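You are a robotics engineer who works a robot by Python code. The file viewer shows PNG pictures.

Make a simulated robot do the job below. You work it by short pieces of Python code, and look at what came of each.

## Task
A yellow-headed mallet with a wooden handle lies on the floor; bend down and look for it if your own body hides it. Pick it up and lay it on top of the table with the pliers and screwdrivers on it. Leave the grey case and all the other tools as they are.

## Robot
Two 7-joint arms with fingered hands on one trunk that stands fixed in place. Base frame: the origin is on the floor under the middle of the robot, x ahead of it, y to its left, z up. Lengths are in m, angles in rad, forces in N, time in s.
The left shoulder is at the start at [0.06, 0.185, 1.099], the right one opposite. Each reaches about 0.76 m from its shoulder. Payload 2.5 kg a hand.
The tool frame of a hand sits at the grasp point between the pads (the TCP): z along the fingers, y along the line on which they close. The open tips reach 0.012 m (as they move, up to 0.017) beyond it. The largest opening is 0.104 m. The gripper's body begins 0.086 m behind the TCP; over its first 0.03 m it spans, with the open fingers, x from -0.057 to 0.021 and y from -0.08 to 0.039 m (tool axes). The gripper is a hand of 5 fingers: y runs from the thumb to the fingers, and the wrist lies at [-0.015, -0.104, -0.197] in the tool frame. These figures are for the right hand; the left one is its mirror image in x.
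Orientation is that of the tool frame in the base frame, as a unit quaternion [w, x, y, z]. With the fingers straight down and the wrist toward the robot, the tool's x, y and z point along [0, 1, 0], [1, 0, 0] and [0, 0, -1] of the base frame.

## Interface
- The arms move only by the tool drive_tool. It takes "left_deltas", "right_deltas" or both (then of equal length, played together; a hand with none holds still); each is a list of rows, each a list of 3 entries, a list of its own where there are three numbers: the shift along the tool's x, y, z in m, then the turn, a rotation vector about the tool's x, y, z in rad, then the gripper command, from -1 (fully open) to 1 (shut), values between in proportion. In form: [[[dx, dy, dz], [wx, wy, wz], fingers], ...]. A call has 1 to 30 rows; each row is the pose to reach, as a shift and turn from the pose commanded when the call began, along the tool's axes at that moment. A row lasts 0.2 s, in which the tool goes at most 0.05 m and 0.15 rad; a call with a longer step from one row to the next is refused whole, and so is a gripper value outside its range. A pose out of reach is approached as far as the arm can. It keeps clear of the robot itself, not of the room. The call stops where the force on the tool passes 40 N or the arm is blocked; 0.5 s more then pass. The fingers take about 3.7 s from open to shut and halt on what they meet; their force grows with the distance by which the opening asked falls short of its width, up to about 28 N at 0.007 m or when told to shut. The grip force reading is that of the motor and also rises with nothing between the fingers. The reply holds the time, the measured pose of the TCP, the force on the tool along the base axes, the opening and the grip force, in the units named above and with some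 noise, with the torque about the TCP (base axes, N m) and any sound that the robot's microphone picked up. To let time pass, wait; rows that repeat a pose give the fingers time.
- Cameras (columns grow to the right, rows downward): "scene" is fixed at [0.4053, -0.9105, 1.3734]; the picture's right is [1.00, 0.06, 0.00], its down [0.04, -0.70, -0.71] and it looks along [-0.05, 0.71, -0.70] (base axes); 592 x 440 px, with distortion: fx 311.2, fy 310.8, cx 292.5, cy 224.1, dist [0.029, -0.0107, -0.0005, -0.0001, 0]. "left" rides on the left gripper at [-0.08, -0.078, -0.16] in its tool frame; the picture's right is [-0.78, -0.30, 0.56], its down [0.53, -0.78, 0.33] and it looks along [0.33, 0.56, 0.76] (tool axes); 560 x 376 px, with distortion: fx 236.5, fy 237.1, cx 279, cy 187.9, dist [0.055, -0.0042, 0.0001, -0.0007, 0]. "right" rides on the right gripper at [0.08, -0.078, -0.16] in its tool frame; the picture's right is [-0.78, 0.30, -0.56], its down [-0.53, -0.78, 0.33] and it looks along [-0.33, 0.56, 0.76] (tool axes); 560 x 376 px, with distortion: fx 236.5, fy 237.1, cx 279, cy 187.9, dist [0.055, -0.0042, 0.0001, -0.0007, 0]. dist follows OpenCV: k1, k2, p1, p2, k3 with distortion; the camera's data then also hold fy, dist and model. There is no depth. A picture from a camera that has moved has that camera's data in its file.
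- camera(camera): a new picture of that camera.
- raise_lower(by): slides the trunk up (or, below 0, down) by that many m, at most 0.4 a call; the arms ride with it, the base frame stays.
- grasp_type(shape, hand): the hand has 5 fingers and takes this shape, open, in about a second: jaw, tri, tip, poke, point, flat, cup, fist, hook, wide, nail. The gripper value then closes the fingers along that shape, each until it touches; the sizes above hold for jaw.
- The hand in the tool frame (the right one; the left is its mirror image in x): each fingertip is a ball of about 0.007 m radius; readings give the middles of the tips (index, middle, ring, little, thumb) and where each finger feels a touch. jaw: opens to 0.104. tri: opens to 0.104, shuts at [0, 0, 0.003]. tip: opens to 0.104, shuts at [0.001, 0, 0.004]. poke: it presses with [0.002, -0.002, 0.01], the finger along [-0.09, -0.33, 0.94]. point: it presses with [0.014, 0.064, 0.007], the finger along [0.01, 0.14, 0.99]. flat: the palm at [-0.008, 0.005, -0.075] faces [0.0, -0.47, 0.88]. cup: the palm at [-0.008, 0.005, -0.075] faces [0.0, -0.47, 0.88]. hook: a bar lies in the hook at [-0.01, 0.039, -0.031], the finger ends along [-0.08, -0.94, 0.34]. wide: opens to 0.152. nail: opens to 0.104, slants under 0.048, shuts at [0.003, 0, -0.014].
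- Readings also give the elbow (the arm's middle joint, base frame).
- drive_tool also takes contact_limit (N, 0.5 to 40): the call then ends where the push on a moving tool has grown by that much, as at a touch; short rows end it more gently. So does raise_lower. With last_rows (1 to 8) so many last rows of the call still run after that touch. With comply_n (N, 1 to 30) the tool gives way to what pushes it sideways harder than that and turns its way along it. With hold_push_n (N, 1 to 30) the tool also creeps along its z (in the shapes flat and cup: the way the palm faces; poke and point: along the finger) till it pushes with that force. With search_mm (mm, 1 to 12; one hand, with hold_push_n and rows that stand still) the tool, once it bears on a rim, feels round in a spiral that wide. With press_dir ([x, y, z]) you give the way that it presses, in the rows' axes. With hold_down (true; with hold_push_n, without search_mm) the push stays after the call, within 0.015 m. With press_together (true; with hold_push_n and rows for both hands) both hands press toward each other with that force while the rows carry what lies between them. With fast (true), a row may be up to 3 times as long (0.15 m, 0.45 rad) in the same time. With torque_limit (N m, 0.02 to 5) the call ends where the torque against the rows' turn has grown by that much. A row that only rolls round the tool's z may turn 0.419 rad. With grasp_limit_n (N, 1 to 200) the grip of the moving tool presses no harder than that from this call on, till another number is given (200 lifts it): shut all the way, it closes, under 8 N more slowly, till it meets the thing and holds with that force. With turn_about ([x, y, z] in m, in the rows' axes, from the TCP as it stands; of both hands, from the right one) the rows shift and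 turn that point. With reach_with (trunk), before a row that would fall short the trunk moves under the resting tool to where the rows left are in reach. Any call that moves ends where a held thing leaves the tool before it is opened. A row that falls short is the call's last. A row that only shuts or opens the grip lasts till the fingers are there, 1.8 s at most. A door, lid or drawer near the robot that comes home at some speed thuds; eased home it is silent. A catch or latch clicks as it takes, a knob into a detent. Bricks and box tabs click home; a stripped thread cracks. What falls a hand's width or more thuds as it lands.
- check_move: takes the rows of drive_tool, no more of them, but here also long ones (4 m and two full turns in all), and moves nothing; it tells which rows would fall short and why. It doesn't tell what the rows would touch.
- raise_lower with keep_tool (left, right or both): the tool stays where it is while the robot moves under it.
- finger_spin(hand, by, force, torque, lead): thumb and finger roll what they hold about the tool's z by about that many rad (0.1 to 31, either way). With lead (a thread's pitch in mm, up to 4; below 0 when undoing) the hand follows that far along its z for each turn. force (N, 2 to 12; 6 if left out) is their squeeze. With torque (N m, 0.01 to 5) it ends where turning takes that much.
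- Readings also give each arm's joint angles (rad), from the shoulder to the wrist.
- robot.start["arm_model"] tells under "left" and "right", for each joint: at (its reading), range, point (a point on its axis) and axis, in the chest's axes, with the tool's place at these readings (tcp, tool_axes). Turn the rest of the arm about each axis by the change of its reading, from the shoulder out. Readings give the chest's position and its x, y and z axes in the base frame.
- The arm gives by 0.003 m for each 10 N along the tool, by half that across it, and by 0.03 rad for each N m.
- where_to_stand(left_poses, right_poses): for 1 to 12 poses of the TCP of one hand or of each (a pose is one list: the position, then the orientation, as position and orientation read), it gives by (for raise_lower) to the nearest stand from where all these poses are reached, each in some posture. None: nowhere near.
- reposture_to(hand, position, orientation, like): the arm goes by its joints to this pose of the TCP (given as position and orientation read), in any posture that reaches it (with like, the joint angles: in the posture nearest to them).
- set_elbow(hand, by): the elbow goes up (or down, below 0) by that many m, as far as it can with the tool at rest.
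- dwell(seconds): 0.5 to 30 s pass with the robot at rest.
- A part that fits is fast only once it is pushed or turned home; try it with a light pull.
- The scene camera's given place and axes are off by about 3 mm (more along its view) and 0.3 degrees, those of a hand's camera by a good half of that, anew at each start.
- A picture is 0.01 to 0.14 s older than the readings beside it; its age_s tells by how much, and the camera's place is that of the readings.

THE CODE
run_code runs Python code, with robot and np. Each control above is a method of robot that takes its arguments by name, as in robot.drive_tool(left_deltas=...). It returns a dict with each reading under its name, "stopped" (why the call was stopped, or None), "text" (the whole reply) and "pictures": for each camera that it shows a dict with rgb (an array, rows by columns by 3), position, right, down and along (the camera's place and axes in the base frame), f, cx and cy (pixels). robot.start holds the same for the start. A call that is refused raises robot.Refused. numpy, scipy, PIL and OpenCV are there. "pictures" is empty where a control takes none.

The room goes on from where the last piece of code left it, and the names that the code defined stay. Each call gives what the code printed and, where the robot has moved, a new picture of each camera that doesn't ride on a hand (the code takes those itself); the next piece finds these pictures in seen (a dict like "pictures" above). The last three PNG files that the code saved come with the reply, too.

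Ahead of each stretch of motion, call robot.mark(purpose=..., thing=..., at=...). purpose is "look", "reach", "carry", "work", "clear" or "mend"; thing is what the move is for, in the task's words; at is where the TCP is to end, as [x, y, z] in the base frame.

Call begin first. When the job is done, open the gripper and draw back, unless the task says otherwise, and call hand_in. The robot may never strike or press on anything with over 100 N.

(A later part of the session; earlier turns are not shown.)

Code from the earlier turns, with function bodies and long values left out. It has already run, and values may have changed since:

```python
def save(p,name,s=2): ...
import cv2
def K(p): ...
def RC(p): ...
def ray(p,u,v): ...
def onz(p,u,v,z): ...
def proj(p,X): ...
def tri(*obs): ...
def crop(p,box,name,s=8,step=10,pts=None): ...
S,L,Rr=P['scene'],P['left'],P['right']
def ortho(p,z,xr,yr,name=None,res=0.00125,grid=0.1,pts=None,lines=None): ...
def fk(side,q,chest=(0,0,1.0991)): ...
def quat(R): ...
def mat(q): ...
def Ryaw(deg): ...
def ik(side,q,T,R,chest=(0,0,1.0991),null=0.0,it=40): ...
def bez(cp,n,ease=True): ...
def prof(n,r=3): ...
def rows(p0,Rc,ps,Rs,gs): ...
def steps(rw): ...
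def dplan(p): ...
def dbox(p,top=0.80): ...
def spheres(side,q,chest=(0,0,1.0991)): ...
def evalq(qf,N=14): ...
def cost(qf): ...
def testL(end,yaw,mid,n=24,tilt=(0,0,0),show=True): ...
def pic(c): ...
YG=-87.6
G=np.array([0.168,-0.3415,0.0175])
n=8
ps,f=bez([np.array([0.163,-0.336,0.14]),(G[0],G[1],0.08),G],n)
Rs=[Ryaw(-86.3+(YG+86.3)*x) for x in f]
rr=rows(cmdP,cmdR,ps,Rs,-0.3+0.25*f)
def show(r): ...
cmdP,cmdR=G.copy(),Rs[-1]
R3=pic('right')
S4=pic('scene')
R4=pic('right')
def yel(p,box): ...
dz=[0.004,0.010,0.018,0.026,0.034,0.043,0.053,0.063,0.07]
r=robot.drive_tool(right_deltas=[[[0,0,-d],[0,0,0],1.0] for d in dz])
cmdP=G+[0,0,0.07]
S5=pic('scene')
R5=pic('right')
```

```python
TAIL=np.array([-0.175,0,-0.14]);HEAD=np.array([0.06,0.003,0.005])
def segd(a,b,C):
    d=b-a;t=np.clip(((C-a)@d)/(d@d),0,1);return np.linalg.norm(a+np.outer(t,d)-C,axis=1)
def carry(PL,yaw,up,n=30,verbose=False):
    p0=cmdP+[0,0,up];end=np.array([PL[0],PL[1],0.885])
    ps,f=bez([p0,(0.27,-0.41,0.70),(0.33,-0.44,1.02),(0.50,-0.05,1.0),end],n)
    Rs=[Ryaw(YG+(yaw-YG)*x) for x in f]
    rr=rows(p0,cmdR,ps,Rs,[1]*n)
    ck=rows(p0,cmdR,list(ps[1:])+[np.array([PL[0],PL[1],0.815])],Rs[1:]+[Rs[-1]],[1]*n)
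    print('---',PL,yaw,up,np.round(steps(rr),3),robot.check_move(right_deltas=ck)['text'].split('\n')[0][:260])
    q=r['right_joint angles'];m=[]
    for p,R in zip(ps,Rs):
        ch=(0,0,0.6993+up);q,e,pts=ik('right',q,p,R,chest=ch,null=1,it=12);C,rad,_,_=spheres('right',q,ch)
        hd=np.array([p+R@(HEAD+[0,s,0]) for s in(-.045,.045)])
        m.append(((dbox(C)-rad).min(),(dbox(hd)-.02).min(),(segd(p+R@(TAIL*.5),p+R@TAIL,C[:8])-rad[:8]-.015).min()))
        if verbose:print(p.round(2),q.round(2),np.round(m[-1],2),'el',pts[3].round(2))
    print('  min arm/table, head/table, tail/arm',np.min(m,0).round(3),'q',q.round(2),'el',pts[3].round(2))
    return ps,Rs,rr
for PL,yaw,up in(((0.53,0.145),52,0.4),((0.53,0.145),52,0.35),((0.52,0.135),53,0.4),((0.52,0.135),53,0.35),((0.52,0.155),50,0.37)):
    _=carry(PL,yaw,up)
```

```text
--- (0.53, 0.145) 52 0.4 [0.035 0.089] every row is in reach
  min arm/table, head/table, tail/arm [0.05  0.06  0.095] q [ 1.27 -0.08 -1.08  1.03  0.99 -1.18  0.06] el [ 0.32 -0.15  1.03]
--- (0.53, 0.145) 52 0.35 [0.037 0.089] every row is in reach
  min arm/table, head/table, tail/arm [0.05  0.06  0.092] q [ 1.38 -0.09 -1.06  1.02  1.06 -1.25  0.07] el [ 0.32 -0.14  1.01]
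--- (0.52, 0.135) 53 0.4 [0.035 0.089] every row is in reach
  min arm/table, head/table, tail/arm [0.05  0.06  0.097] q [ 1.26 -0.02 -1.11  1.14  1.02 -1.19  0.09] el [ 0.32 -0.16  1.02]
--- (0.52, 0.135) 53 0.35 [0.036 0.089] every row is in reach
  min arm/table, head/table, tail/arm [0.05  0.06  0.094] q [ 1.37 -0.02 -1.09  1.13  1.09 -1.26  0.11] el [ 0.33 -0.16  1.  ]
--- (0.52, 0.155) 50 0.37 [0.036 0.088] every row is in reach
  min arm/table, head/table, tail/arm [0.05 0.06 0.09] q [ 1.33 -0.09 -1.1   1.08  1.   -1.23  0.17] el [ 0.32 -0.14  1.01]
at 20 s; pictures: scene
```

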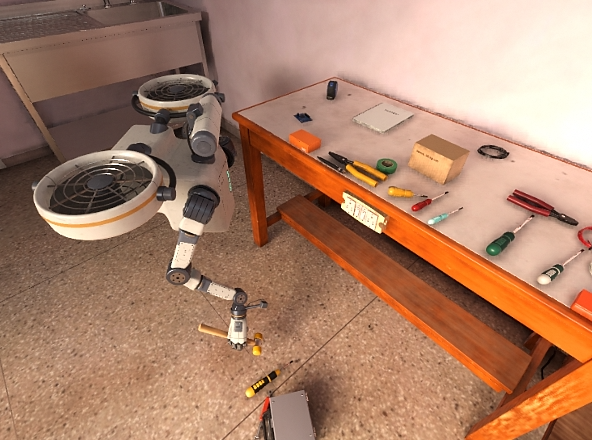

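```python
robot.mark(purpose="carry",thing="yellow-headed mallet",at=(cmdP+[0,0,0.4]).tolist())
r=robot.raise_lower(by=0.4);show(r)
S6=pic('scene');R6=pic('right')
save(R6,'b.png');print(yel(R6,(120,100,330,330)))
ps,Rs,rr=carry((0.53,0.145),53,0.4,verbose=True)
```

```text
stopped None
clock: 24.9
right_position: [0.1679, -0.3416, 0.4851]
right_orientation: [-0.001, 1.0, 0.021, 0.0]
right_force: [0.1, 0.3, -3.0]
right_wrist_torque: [-0.03, 0.09, 0.0]
right_gripper_width: 0.0
right_grip_force: 28.2
right_shape: jaw
right_fingertips: [[0.0065, 0.0011, 0.0027], [-0.0098, 0.0019, 0.0015], [-0.026, 0.0006, -0.0024], [-0.0417, -0.0009, -0.0128], [-0.0006, -0.0025, -0.0004]]
right_touch: [[0.0089, 0.0099, -0.0286], -, -, [-0.0496, 0.0108, -0.0672], [0.0021, -0.0114, -0.0304]]
right_joint angles: [-0.476, 0.271, -0.138, 1.41, -0.52, -1.093, 2.058]
right_elbow: [-0.0406, -0.2545, 0.855]
trunk travel left (down, up): [-0.494, 0.446]
chest position: [-0.0006, 0.0001, 1.0994]
chest axes: [[1.0, 0.0, -0.0001], [0.0, 1.0, 0.0002], [0.0001, -0.0002, 1.0]]
[(709, array([223.6, 157.6])), (2574, array([188.3, 232.4])), (83, array([125.1, 209.8]))]
--- (0.53, 0.145) 53 0.4 [0.035 0.089] every row is in reach
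[ 0.17 -0.34  0.5 ] [-0.5   0.31 -0.16  1.47 -0.49 -1.12  2.04] [0.25 0.3  0.11] el [-0.05 -0.27  0.86]
[ 0.18 -0.35  0.51] [-0.53  0.37 -0.17  1.57 -0.44 -1.15  2.  ] [0.25 0.3  0.11] el [-0.05 -0.28  0.87]
[ 0.19 -0.36  0.54] [-0.57  0.45 -0.16  1.7  -0.39 -1.18  1.92] [0.24 0.3  0.11] el [-0.06 -0.3   0.88]
[ 0.21 -0.36  0.57] [-0.62  0.53 -0.12  1.83 -0.32 -1.21  1.83] [0.24 0.29 0.11] el [-0.06 -0.32  0.9 ]
[ 0.22 -0.37  0.61] [-0.67  0.6  -0.06  1.96 -0.24 -1.23  1.73] [0.24 0.29 0.1 ] el [-0.06 -0.34  0.91]
[ 0.23 -0.37  0.64] [-0.72  0.65  0.02  2.07 -0.16 -1.24  1.62] [0.24 0.28 0.1 ] el [-0.07 -0.35  0.93]
[ 0.24 -0.38  0.67] [-0.76  0.69  0.12  2.18 -0.07 -1.26  1.48] [0.24 0.28 0.11] el [-0.07 -0.36  0.94]
[ 0.26 -0.38  0.7 ] [-0.77  0.7   0.23  2.27  0.03 -1.29  1.33] [0.24 0.27 0.11] el [-0.07 -0.36  0.94]
[ 0.27 -0.37  0.74] [-0.75  0.7   0.33  2.34  0.14 -1.33  1.18] [0.24 0.26 0.11] el [-0.06 -0.36  0.94]
[ 0.29 -0.37  0.77] [-0.7   0.72  0.41  2.4   0.26 -1.4   1.04] [0.25 0.25 0.11] el [-0.05 -0.37  0.94]
[ 0.3  -0.36  0.8 ] [-0.61  0.75  0.45  2.45  0.37 -1.49  0.94] [0.26 0.23 0.11] el [-0.03 -0.38  0.93]
[ 0.32 -0.35  0.83] [-0.49  0.82  0.46  2.47  0.49 -1.58  0.89] [0.26 0.21 0.11] el [-0.01 -0.39  0.93]
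[ 0.33 -0.33  0.85] [-0.36  0.91  0.42  2.48  0.6  -1.65  0.88] [0.24 0.18 0.1 ] el [ 0.02 -0.4   0.94]
[ 0.35 -0.31  0.88] [-0.19  1.03  0.31  2.48  0.72 -1.68  0.93] [0.22 0.17 0.1 ] el [ 0.05 -0.42  0.96]
[ 0.36 -0.29  0.9 ] [ 0.04  1.2   0.1   2.45  0.85 -1.63  1.02] [0.19 0.15 0.1 ] el [ 0.08 -0.44  1.  ]
[ 0.38 -0.26  0.92] [ 0.46  1.26 -0.28  2.41  0.94 -1.61  1.05] [0.17 0.14 0.1 ] el [ 0.12 -0.44  1.03]
[ 0.4  -0.23  0.93] [ 0.72  1.14 -0.47  2.37  0.95 -1.68  0.99] [0.15 0.13 0.1 ] el [ 0.15 -0.43  1.02]
[ 0.41 -0.2   0.94] [ 0.9   1.03 -0.62  2.31  0.96 -1.71  0.96] [0.13 0.12 0.1 ] el [ 0.19 -0.41  1.02]
[ 0.43 -0.17  0.95] [ 1.02  0.93 -0.74  2.24  0.97 -1.71  0.92] [0.12 0.12 0.1 ] el [ 0.21 -0.39  1.02]
[ 0.44 -0.14  0.95] [ 1.12  0.83 -0.83  2.16  0.97 -1.68  0.89] [0.12 0.13 0.1 ] el [ 0.24 -0.38  1.03]
[ 0.46 -0.1   0.95] [ 1.19  0.74 -0.91  2.07  0.97 -1.64  0.84] [0.12 0.13 0.1 ] el [ 0.26 -0.36  1.03]
[ 0.47 -0.07  0.95] [ 1.24  0.64 -0.98  1.98  0.97 -1.59  0.79] [0.12 0.13 0.11] el [ 0.28 -0.33  1.04]
[ 0.48 -0.04  0.95] [ 1.27  0.55 -1.03  1.88  0.97 -1.53  0.72] [0.11 0.12 0.11] el [ 0.29 -0.31  1.04]
[ 0.49 -0.01  0.94] [ 1.29  0.45 -1.07  1.76  0.98 -1.46  0.64] [0.11 0.12 0.11] el [ 0.3  -0.29  1.04]
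[0.5  0.03 0.93] [ 1.31  0.35 -1.11  1.64  0.98 -1.4   0.55] [0.1  0.11 0.11] el [ 0.31 -0.26  1.04]
[0.51 0.06 0.92] [ 1.31  0.25 -1.13  1.5   0.99 -1.33  0.44] [0.09 0.1  0.11] el [ 0.32 -0.23  1.04]
[0.52 0.09 0.91] [ 1.3   0.14 -1.13  1.34  1.01 -1.27  0.32] [0.08 0.09 0.11] el [ 0.32 -0.2   1.04]
[0.53 0.12 0.9 ] [ 1.29  0.04 -1.12  1.19  1.02 -1.22  0.19] [0.06 0.07 0.11] el [ 0.32 -0.18  1.03]
[0.53 0.14 0.89] [ 1.28 -0.04 -1.1   1.08  1.02 -1.19  0.09] [0.05 0.06 0.11] el [ 0.32 -0.16  1.03]
[0.53 0.14 0.88] [ 1.27 -0.08 -1.08  1.02  1.01 -1.18  0.03] [0.05 0.06 0.11] el [ 0.32 -0.15  1.03]
  min arm/table, head/table, tail/arm [0.05  0.06  0.096] q [ 1.27 -0.08 -1.08  1.02  1.01 -1.18  0.03] el [ 0.32 -0.15  1.03]
at 25 s; pictures: scene, b.png
```

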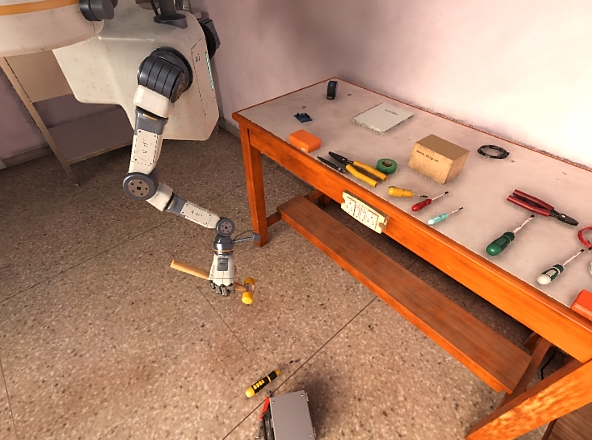

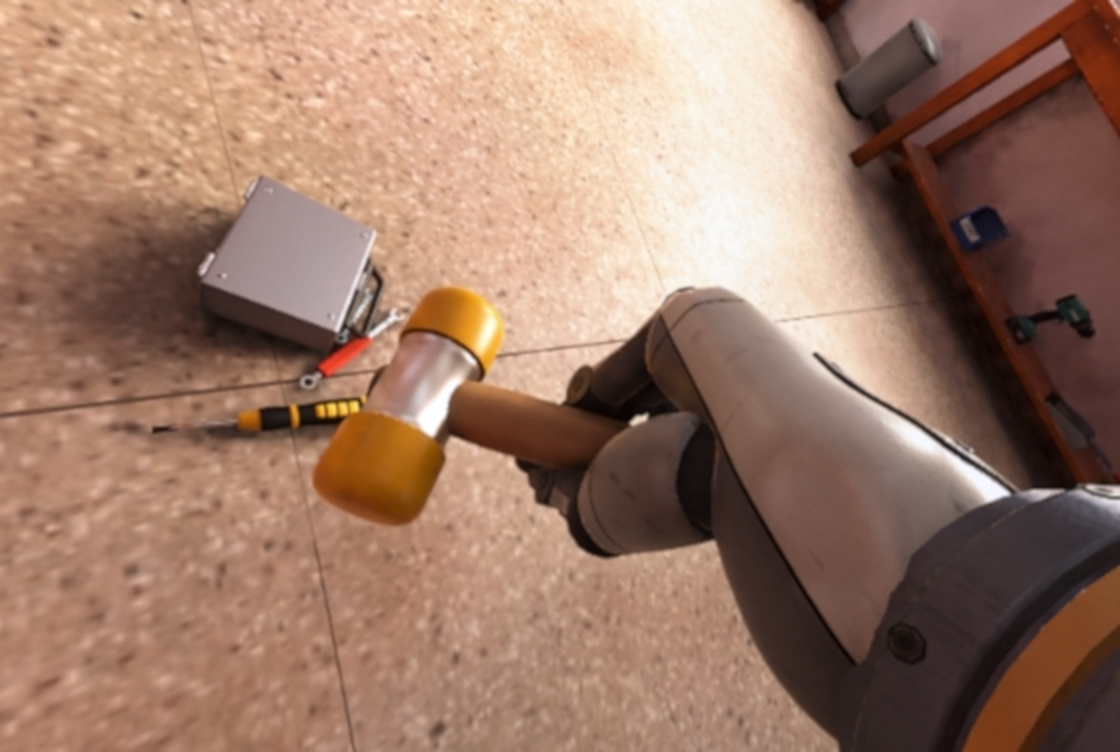

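```python
p0=cmdP+[0,0,0.4];end=np.array([0.53,0.145,0.885]);n=30;YP=53
ps,f=bez([p0,(0.30,-0.42,0.70),(0.38,-0.46,1.02),(0.51,-0.03,1.01),end],n)
Rs=[Ryaw(YG+(YP-YG)*x) for x in f];rr=rows(p0,cmdR,ps,Rs,[1]*n)
cl=[min((dbox(np.array([p+R@(HEAD+[0,s,0]) for s in(-.045,.045)]))-.02)) for p,R in zip(ps,Rs)]
ck=robot.check_move(right_deltas=rr)['text'];print(steps(rr),np.round(cl,2),ck[:60])
if ck.startswith('every row') and min(cl)>0.05:
    robot.mark(purpose="carry",thing="yellow-headed mallet",at=end.tolist())
    r=robot.drive_tool(right_deltas=rr);show(r);cmdP,cmdR=end.copy(),Rs[-1]
    S7=pic('scene');R7=pic('right')
    save(R7,'a.png');crop(S7,(270,40,470,200),'b.png',6,10)
    ortho(R7,0.80,(0.25,0.9),(-0.15,0.5),'c.png',0.000625,0.05)
    print(yel(R7,(120,100,330,330)))
```

```text
(np.float64(0.03587013247800694), np.float64(0.08946630467775166)) [0.3  0.3  0.29 0.29 0.28 0.28 0.27 0.26 0.25 0.24 0.22 0.2  0.17 0.16
 0.14 0.13 0.12 0.12 0.12 0.13 0.13 0.13 0.13 0.12 0.11 0.1  0.09 0.08
 0.07 0.06] every row is in reach
right fingertips at the last pose, as 
stopped None
clock: 33.4
right_position: [0.5309, 0.1445, 0.8828]
right_orientation: [0.001, 0.317, 0.948, 0.0]
right_force: [-0.4, 0.6, -3.4]
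right_wrist_torque: [-0.05, -0.09, 0.02]
right_gripper_width: 0.0
right_grip_force: 28.1
right_shape: jaw
right_fingertips: [[0.0065, 0.0011, 0.0027], [-0.0098, 0.0019, 0.0015], [-0.026, 0.0006, -0.0024], [-0.0427, -0.0001, -0.0128], [-0.0006, -0.0025, -0.0004]]
right_touch: [[0.0093, 0.0093, -0.0275], -, -, [-0.0489, 0.0103, -0.0661], [0.0023, -0.0124, -0.031]]
right_joint angles: [1.333, -0.049, -1.218, 1.023, 1.122, -1.101, 0.077]
right_elbow: [0.3229, -0.1569, 1.046]
right joints allow a turn about the tool's z of: [1.222, -0.524]
trunk travel left (down, up): [-0.494, 0.446]
chest position: [-0.0005, 0.0003, 1.0991]
chest axes: [[1.0, 0.0, -0.0003], [0.0, 1.0, -0.0001], [0.0003, 0.0001, 1.0]]
[(967, array([228.8, 159.9])), (2484, array([189. , 233.5]))]
at 33 s; pictures: scene, a.png, b.png, c.png
```

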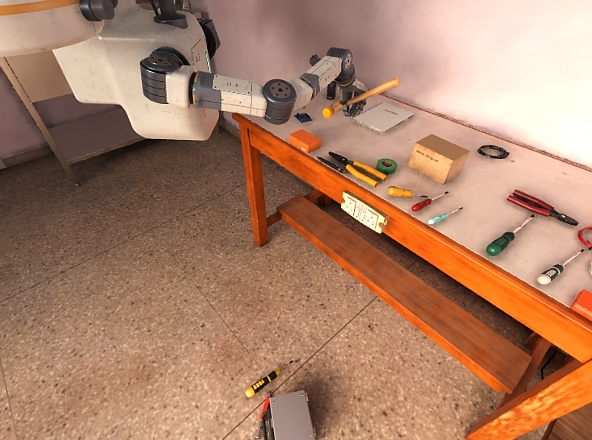

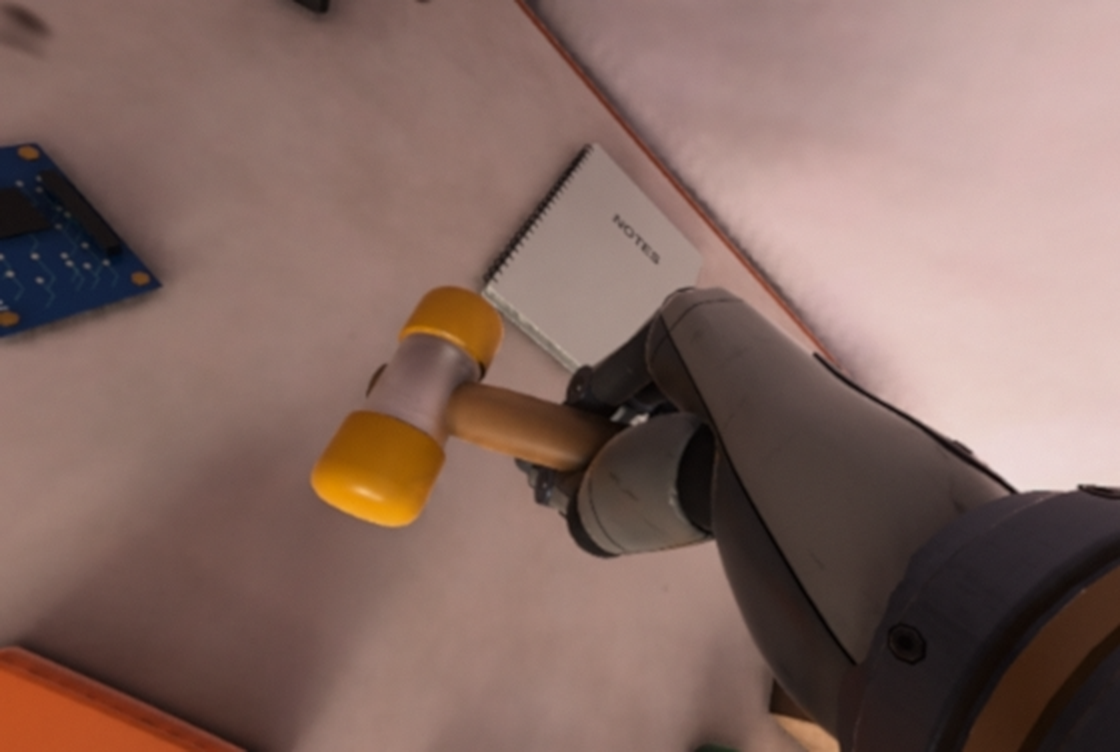

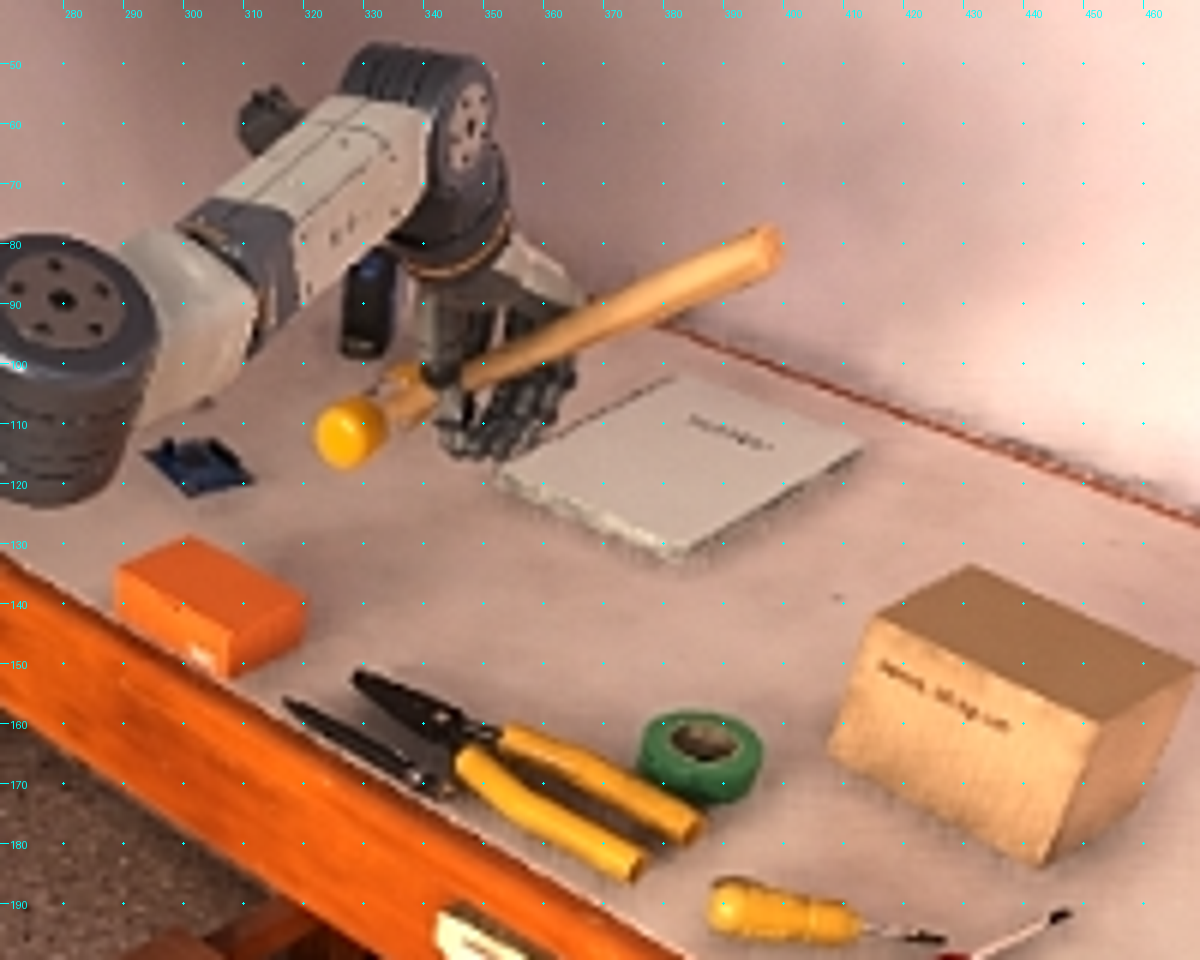

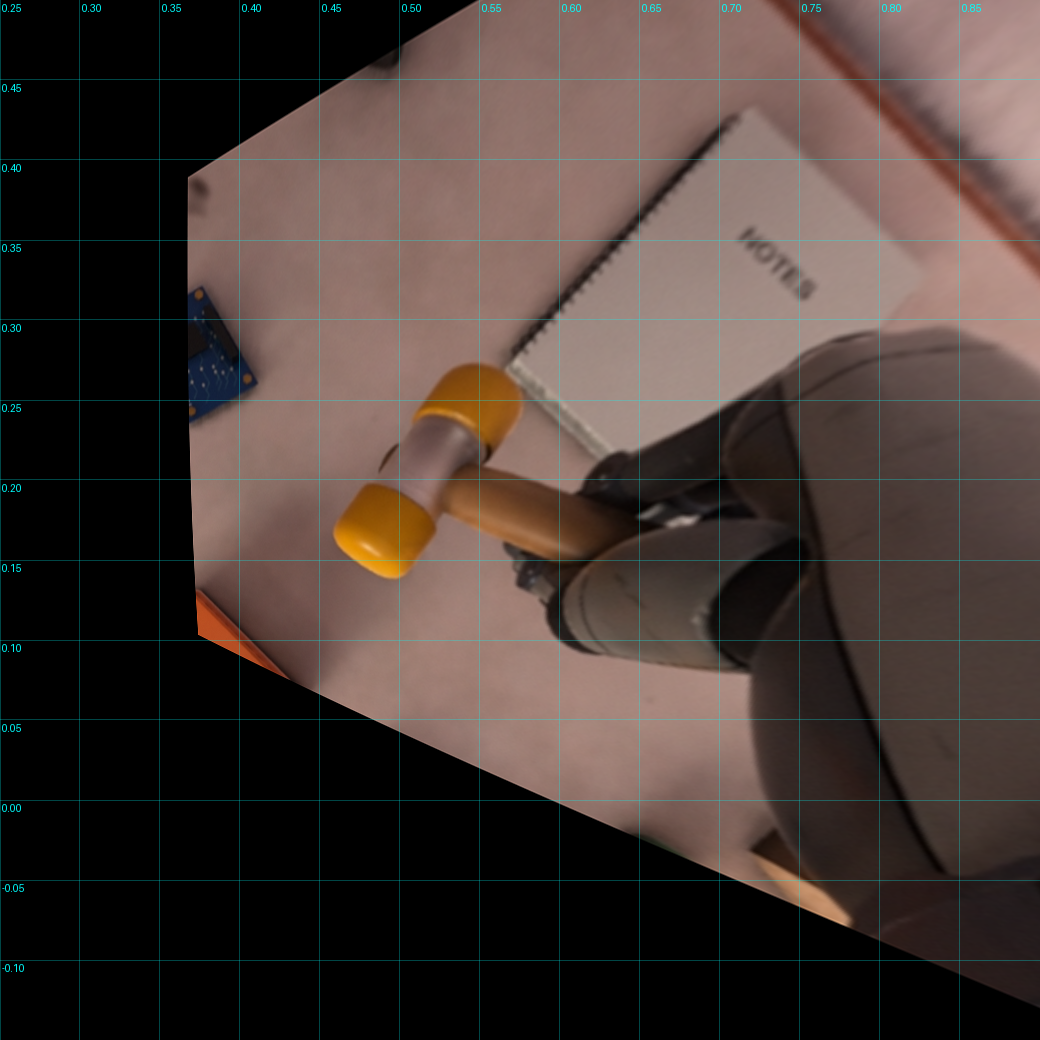

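```python
robot.mark(purpose="carry",thing="yellow-headed mallet",at=[0.53,0.145,0.82])
dz=[0.015,0.03,0.042,0.05,0.054,0.057,0.06,0.0625,0.065,0.0675,0.07,0.0725]
r=robot.drive_tool(right_deltas=[[[0,0,d],[0,0,0],1.0] for d in dz],contact_limit=3.5);show(r)
S8=pic('scene');R8=pic('right')
save(R8,'a.png');crop(S8,(270,40,470,200),'b.png',6,10);print(yel(R8,(120,100,330,330)))
```

```text
stopped None
clock: 37.3
right_position: [0.5311, 0.1434, 0.8124]
right_orientation: [-0.002, 0.319, 0.948, -0.001]
right_force: [0.8, -0.1, -1.6]
right_wrist_torque: [0.03, 0.03, -0.01]
right_gripper_width: 0.0
right_grip_force: 27.7
right_shape: jaw
right_fingertips: [[0.0065, 0.0011, 0.0027], [-0.0098, 0.0019, 0.0015], [-0.026, 0.0006, -0.0024], [-0.0427, -0.0001, -0.0128], [-0.0006, -0.0025, -0.0004]]
right_touch: [[0.0093, 0.0091, -0.0293], -, -, [-0.0493, 0.0103, -0.0658], [0.0017, -0.0116, -0.032]]
right_joint angles: [1.309, -0.047, -1.466, 0.935, 1.251, -0.866, 0.072]
right_elbow: [0.3196, -0.1502, 1.0316]
right joints allow a turn about the tool's z of: [1.222, -0.349]
trunk travel left (down, up): [-0.494, 0.446]
chest position: [-0.0004, 0.0001, 1.0986]
chest axes: [[1.0, 0.0, -0.0002], [0.0, 1.0, -0.0001], [0.0002, 0.0001, 1.0]]
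[(988, array([229. , 158.8])), (2629, array([188.2, 232. ]))]
at 37 s; pictures: scene, a.png, b.png
```

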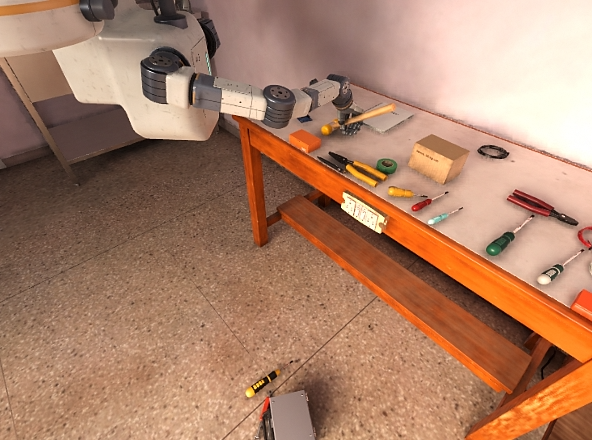

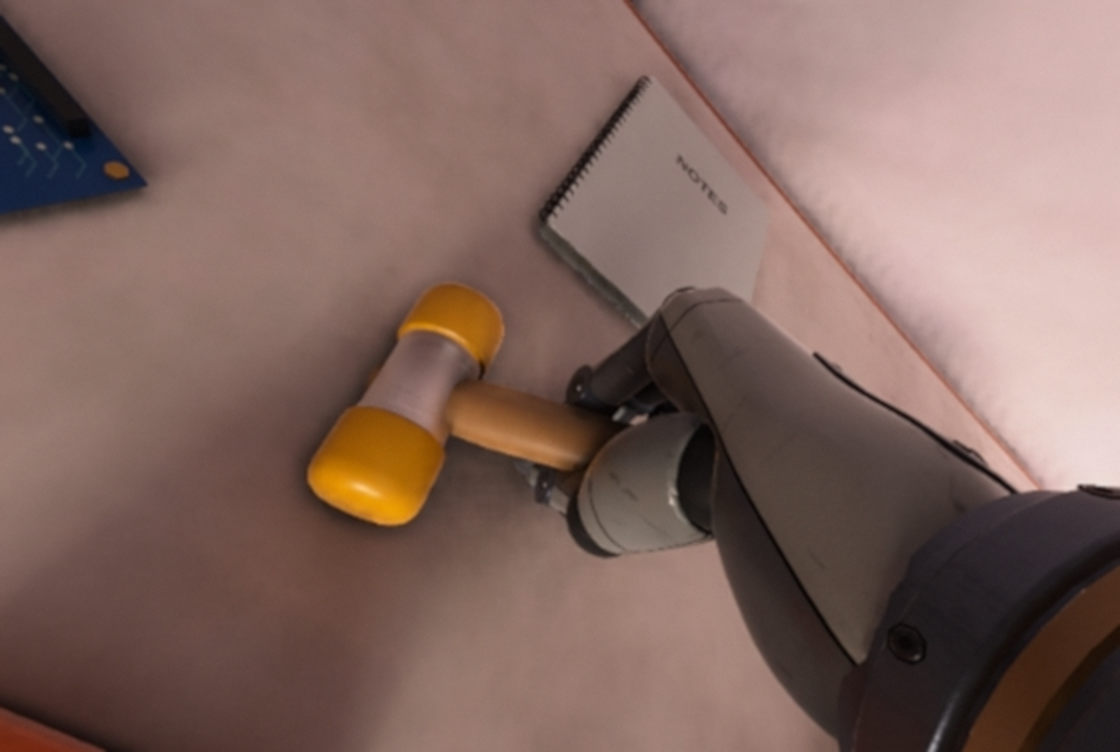

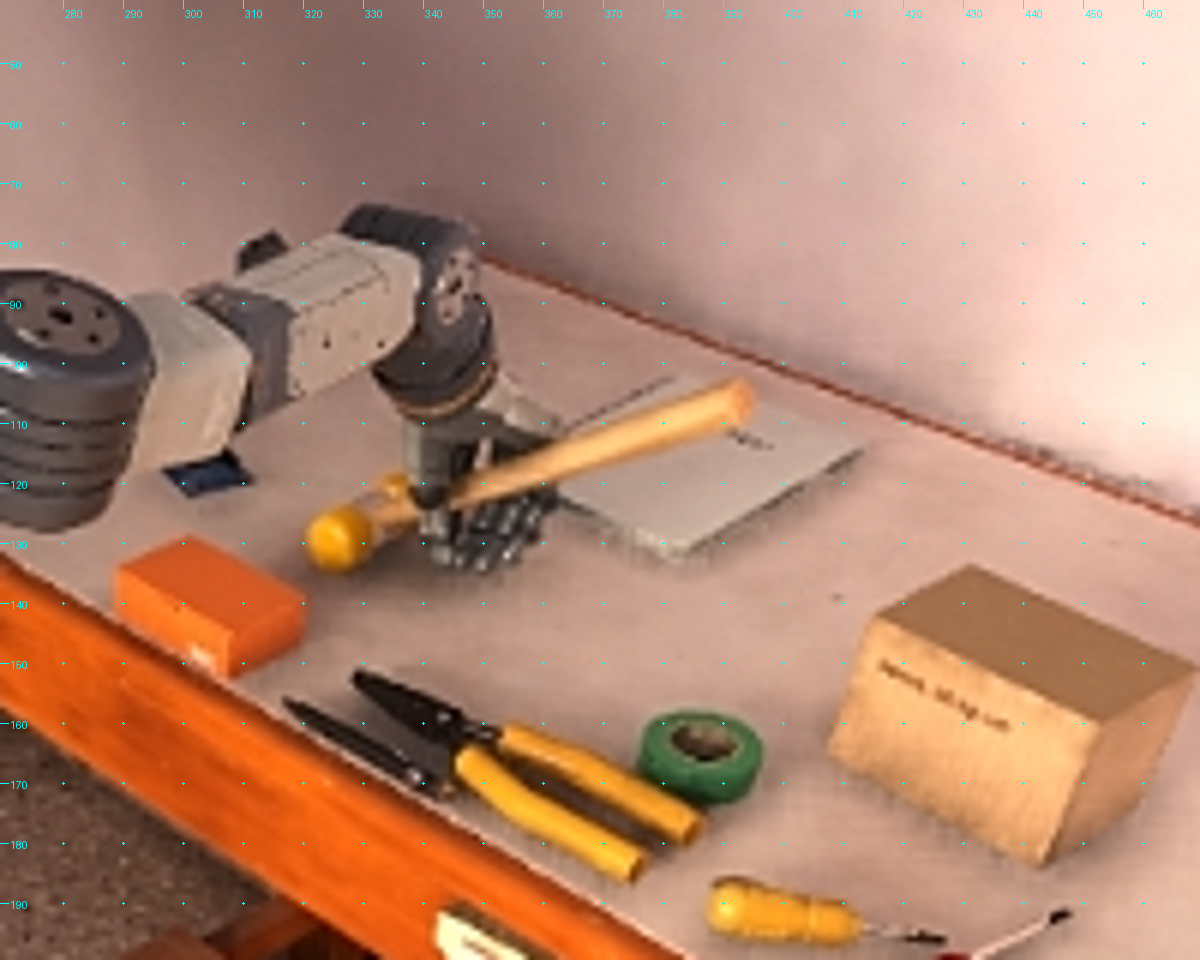

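```python
print('pcb corner',tri((R7,80,142.7),(R8,73.3,91.8)))
cmdP=np.array([0.53,0.145,0.8125])
robot.mark(purpose="clear",thing="yellow-headed mallet",at=cmdP.tolist())
ws=[0.013,0.0165,0.020,0.0235,0.027,0.058]
r=robot.drive_tool(right_deltas=[[[0,0,0],[0,0,0],1-w/0.052] for w in ws]);show(r)
S9=pic('scene');R9=pic('right')
save(R9,'a.png');crop(S9,(270,40,470,200),'b.png',6,10)
```

```text
pcb corner (array([0.411 , 0.2684, 0.7849]), [0.0009179630562810509, 0.0009179630562810417])
stopped None
clock: 39.8
right_position: [0.5309, 0.1445, 0.8108]
right_orientation: [-0.003, 0.319, 0.948, -0.001]
right_force: [0.4, -0.3, -0.3]
right_mean force: [-0.1, -0.05, -0.39]
right_wrist_torque: [0.0, 0.0, 0.0]
right_gripper_width: 0.0561
right_grip_force: 0.0
right_shape: jaw
right_fingertips: [[0.0059, 0.0365, 0.0039], [-0.0105, 0.0363, 0.004], [-0.0273, 0.0369, 0.0], [-0.0425, 0.039, -0.0119], [0.0, -0.0367, 0.0032]]
right_joint angles: [1.306, -0.049, -1.466, 0.932, 1.251, -0.864, 0.07]
right_elbow: [0.3186, -0.154, 1.029]
right joints allow a turn about the tool's z of: [1.222, -0.349]
trunk travel left (down, up): [-0.494, 0.446]
chest position: [-0.0005, 0.0001, 1.0986]
chest axes: [[1.0, 0.0, 0.0], [0.0, 1.0, 0.0], [0.0, 0.0, 1.0]]
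at 40 s; pictures: scene, a.png, b.png
```

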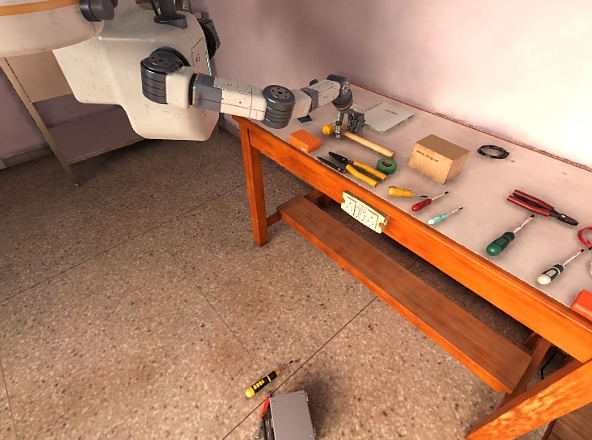

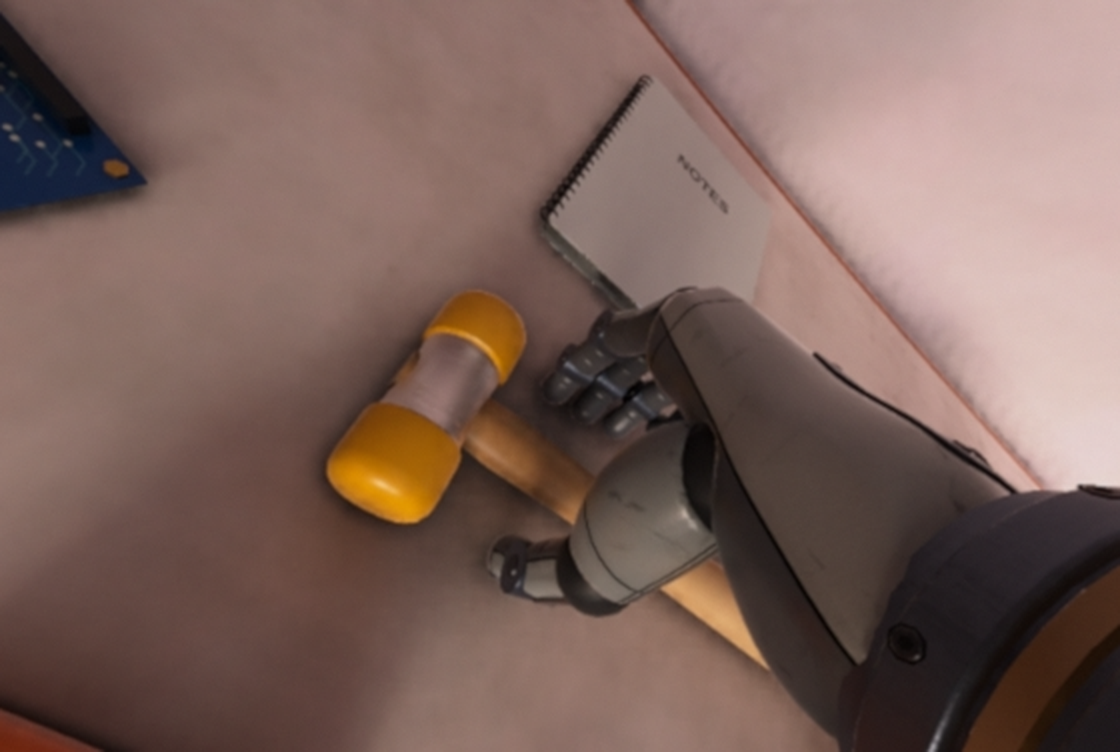

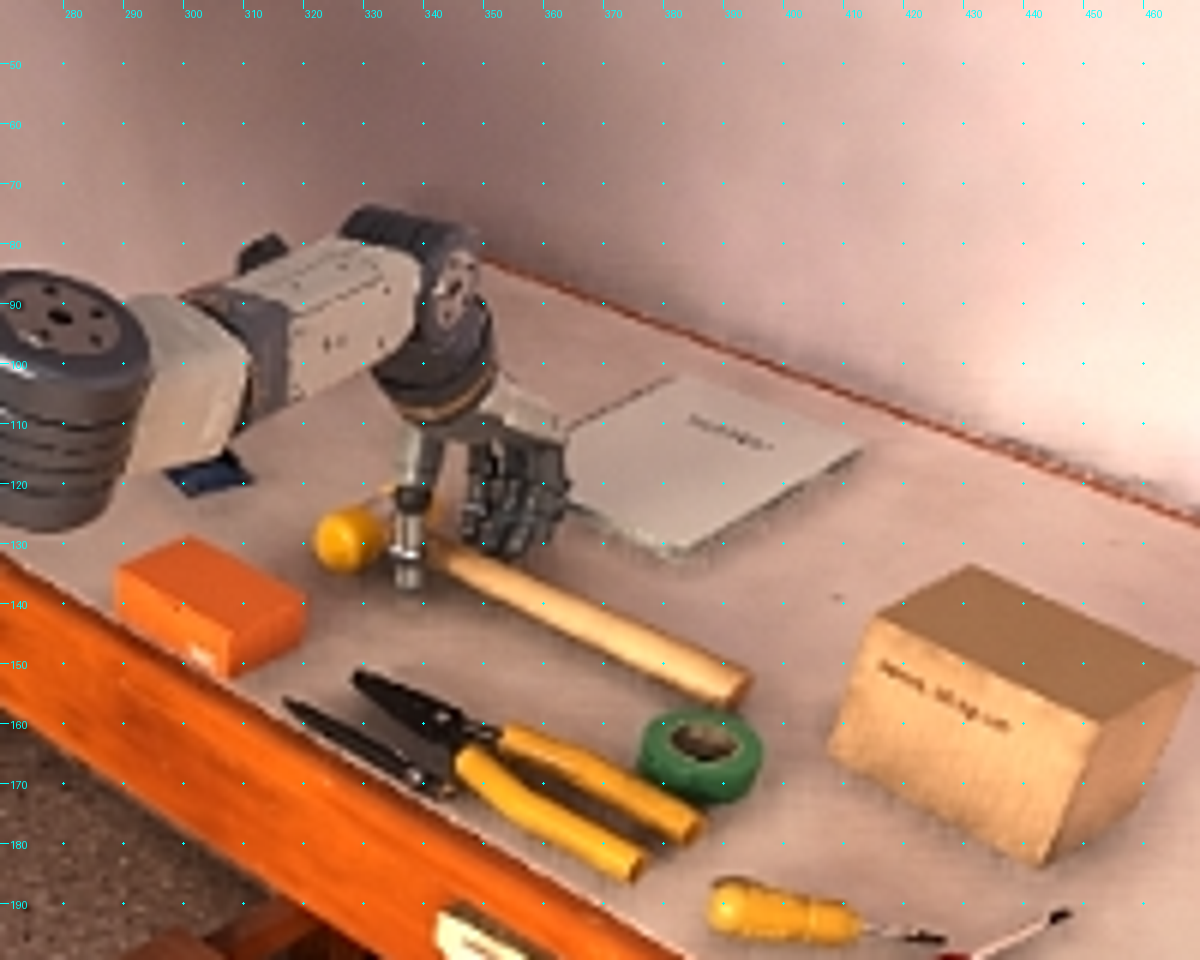

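```python
end=np.array([0.45,-0.06,1.0]);n=11
ps,f=bez([cmdP,cmdP+[0,0,0.12],(0.51,0.10,0.99),end],n);Rs=[Ryaw(YP+(35-YP)*x) for x in f]
g0=1-0.058/0.052
rr=rows(cmdP,cmdR,ps,Rs,np.clip(g0+(-1-g0)*f,-1,1));ck=robot.check_move(right_deltas=rr)['text'];print(steps(rr),ck[:200])
if ck.startswith('every row'):
    robot.mark(purpose="clear",thing="yellow-headed mallet",at=end.tolist())
    r=robot.drive_tool(right_deltas=rr);show(r)
    S10=pic('scene');R10=pic('right');save(S10,'a.png');save(R10,'b.png')
    a=cv2.GaussianBlur(np.asarray(S['rgb']).astype(np.float32),(3,3),0);b=cv2.GaussianBlur(np.asarray(S10['rgb']).astype(np.float32),(3,3),0)
    save({'rgb':np.clip(np.abs(a-b)*3,0,255)},'c.png')
```

```text
(np.float64(0.03939941036285787), np.float64(0.03727313317818418)) every row is in reach
right fingertips at the last pose, as now bent (base frame): [[0.476, -0.035, 0.995], [0.486, -0.048, 0.995], [0.495, -0.062, 0.999], [0.506, -0.072, 1.011], [0.42, -0.081, 0.996
stopped None
clock: 42.5
right_position: [0.4495, -0.061, 0.9979]
right_orientation: [0.001, 0.463, 0.886, 0.002]
right_force: [0.1, -0.3, 0.2]
right_wrist_torque: [-0.03, 0.03, 0.01]
right_gripper_width: 0.0993
right_grip_force: 0.0
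right_shape: jaw
right_fingertips: [[0.0059, 0.0576, 0.0032], [-0.0111, 0.0586, 0.0039], [-0.028, 0.0596, 0.0009], [-0.0428, 0.0571, -0.0192], [-0.0003, -0.0607, 0.0024]]
right_joint angles: [1.62, 0.763, -1.267, 1.944, 1.372, -1.328, 0.593]
right_elbow: [0.2688, -0.3578, 1.1152]
right joints allow a turn about the tool's z of: [2.793, -2.094]
trunk travel left (down, up): [-0.494, 0.446]
chest position: [0.001, 0.0004, 1.0988]
chest axes: [[1.0, 0.0, 0.0001], [0.0, 1.0, 0.0], [-0.0001, 0.0, 1.0]]
at 42 s; pictures: scene, a.png, b.png, c.png
```

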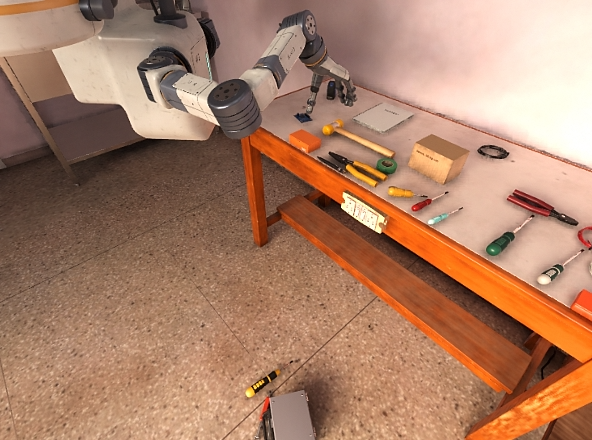

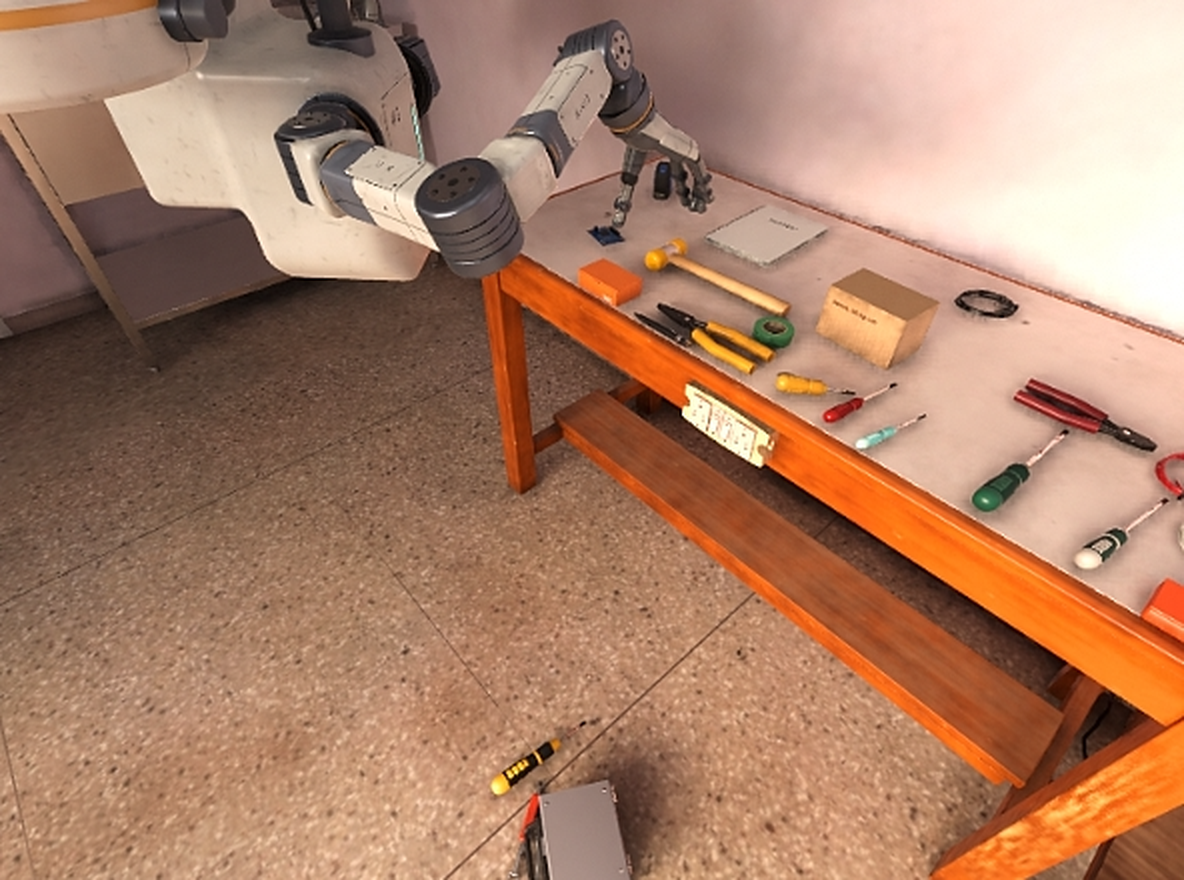

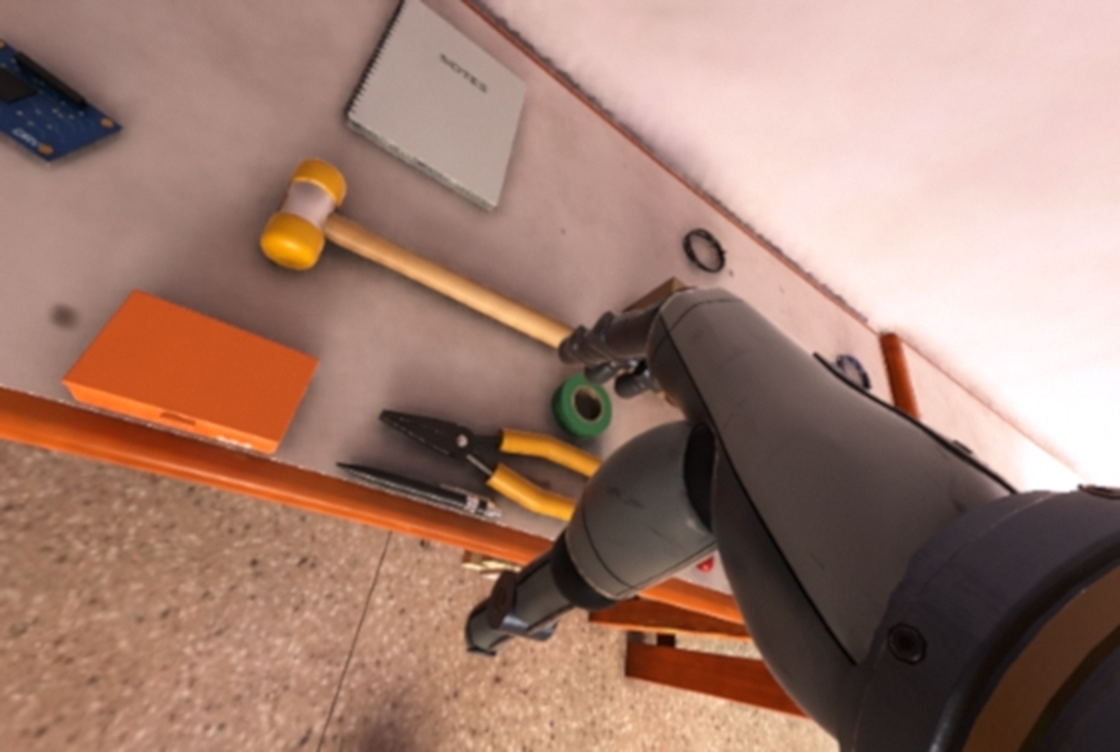

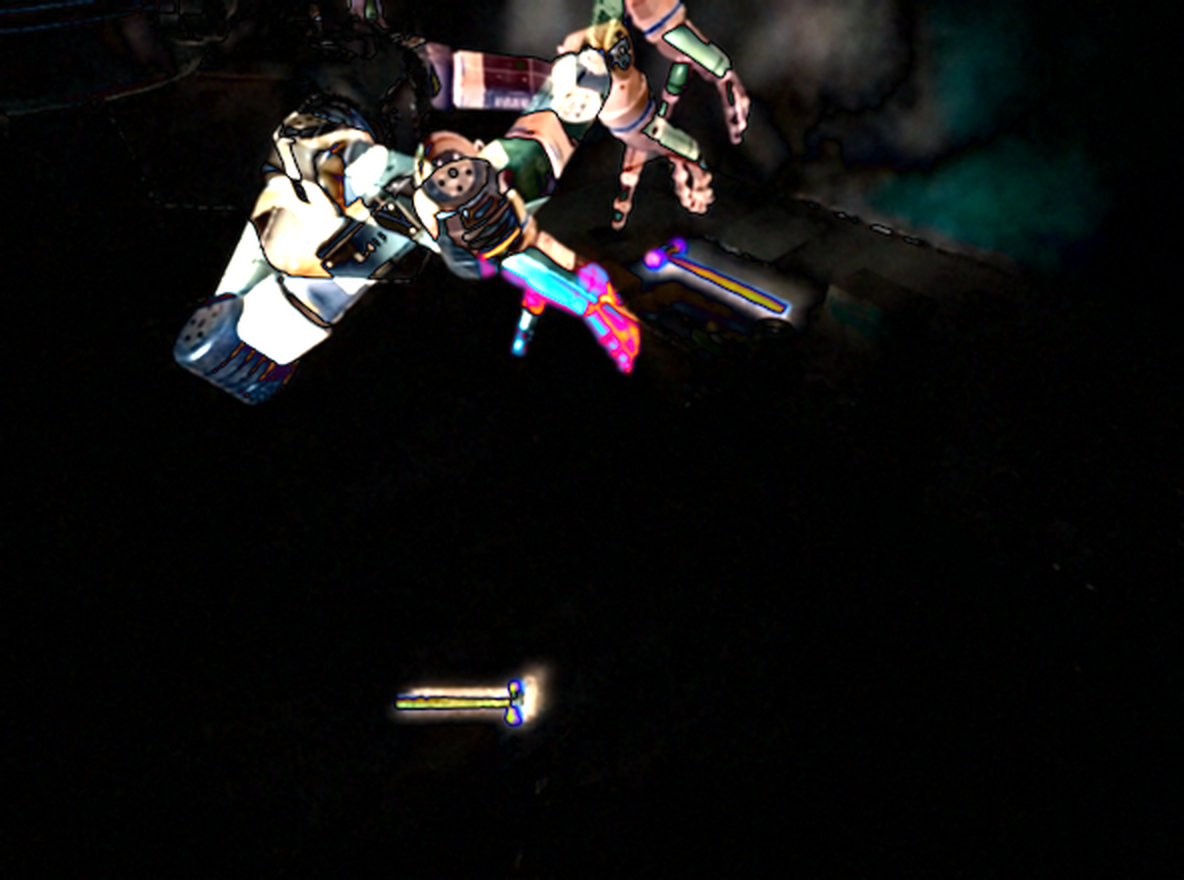

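Request:
hand_in()

```text
Handed in.
```

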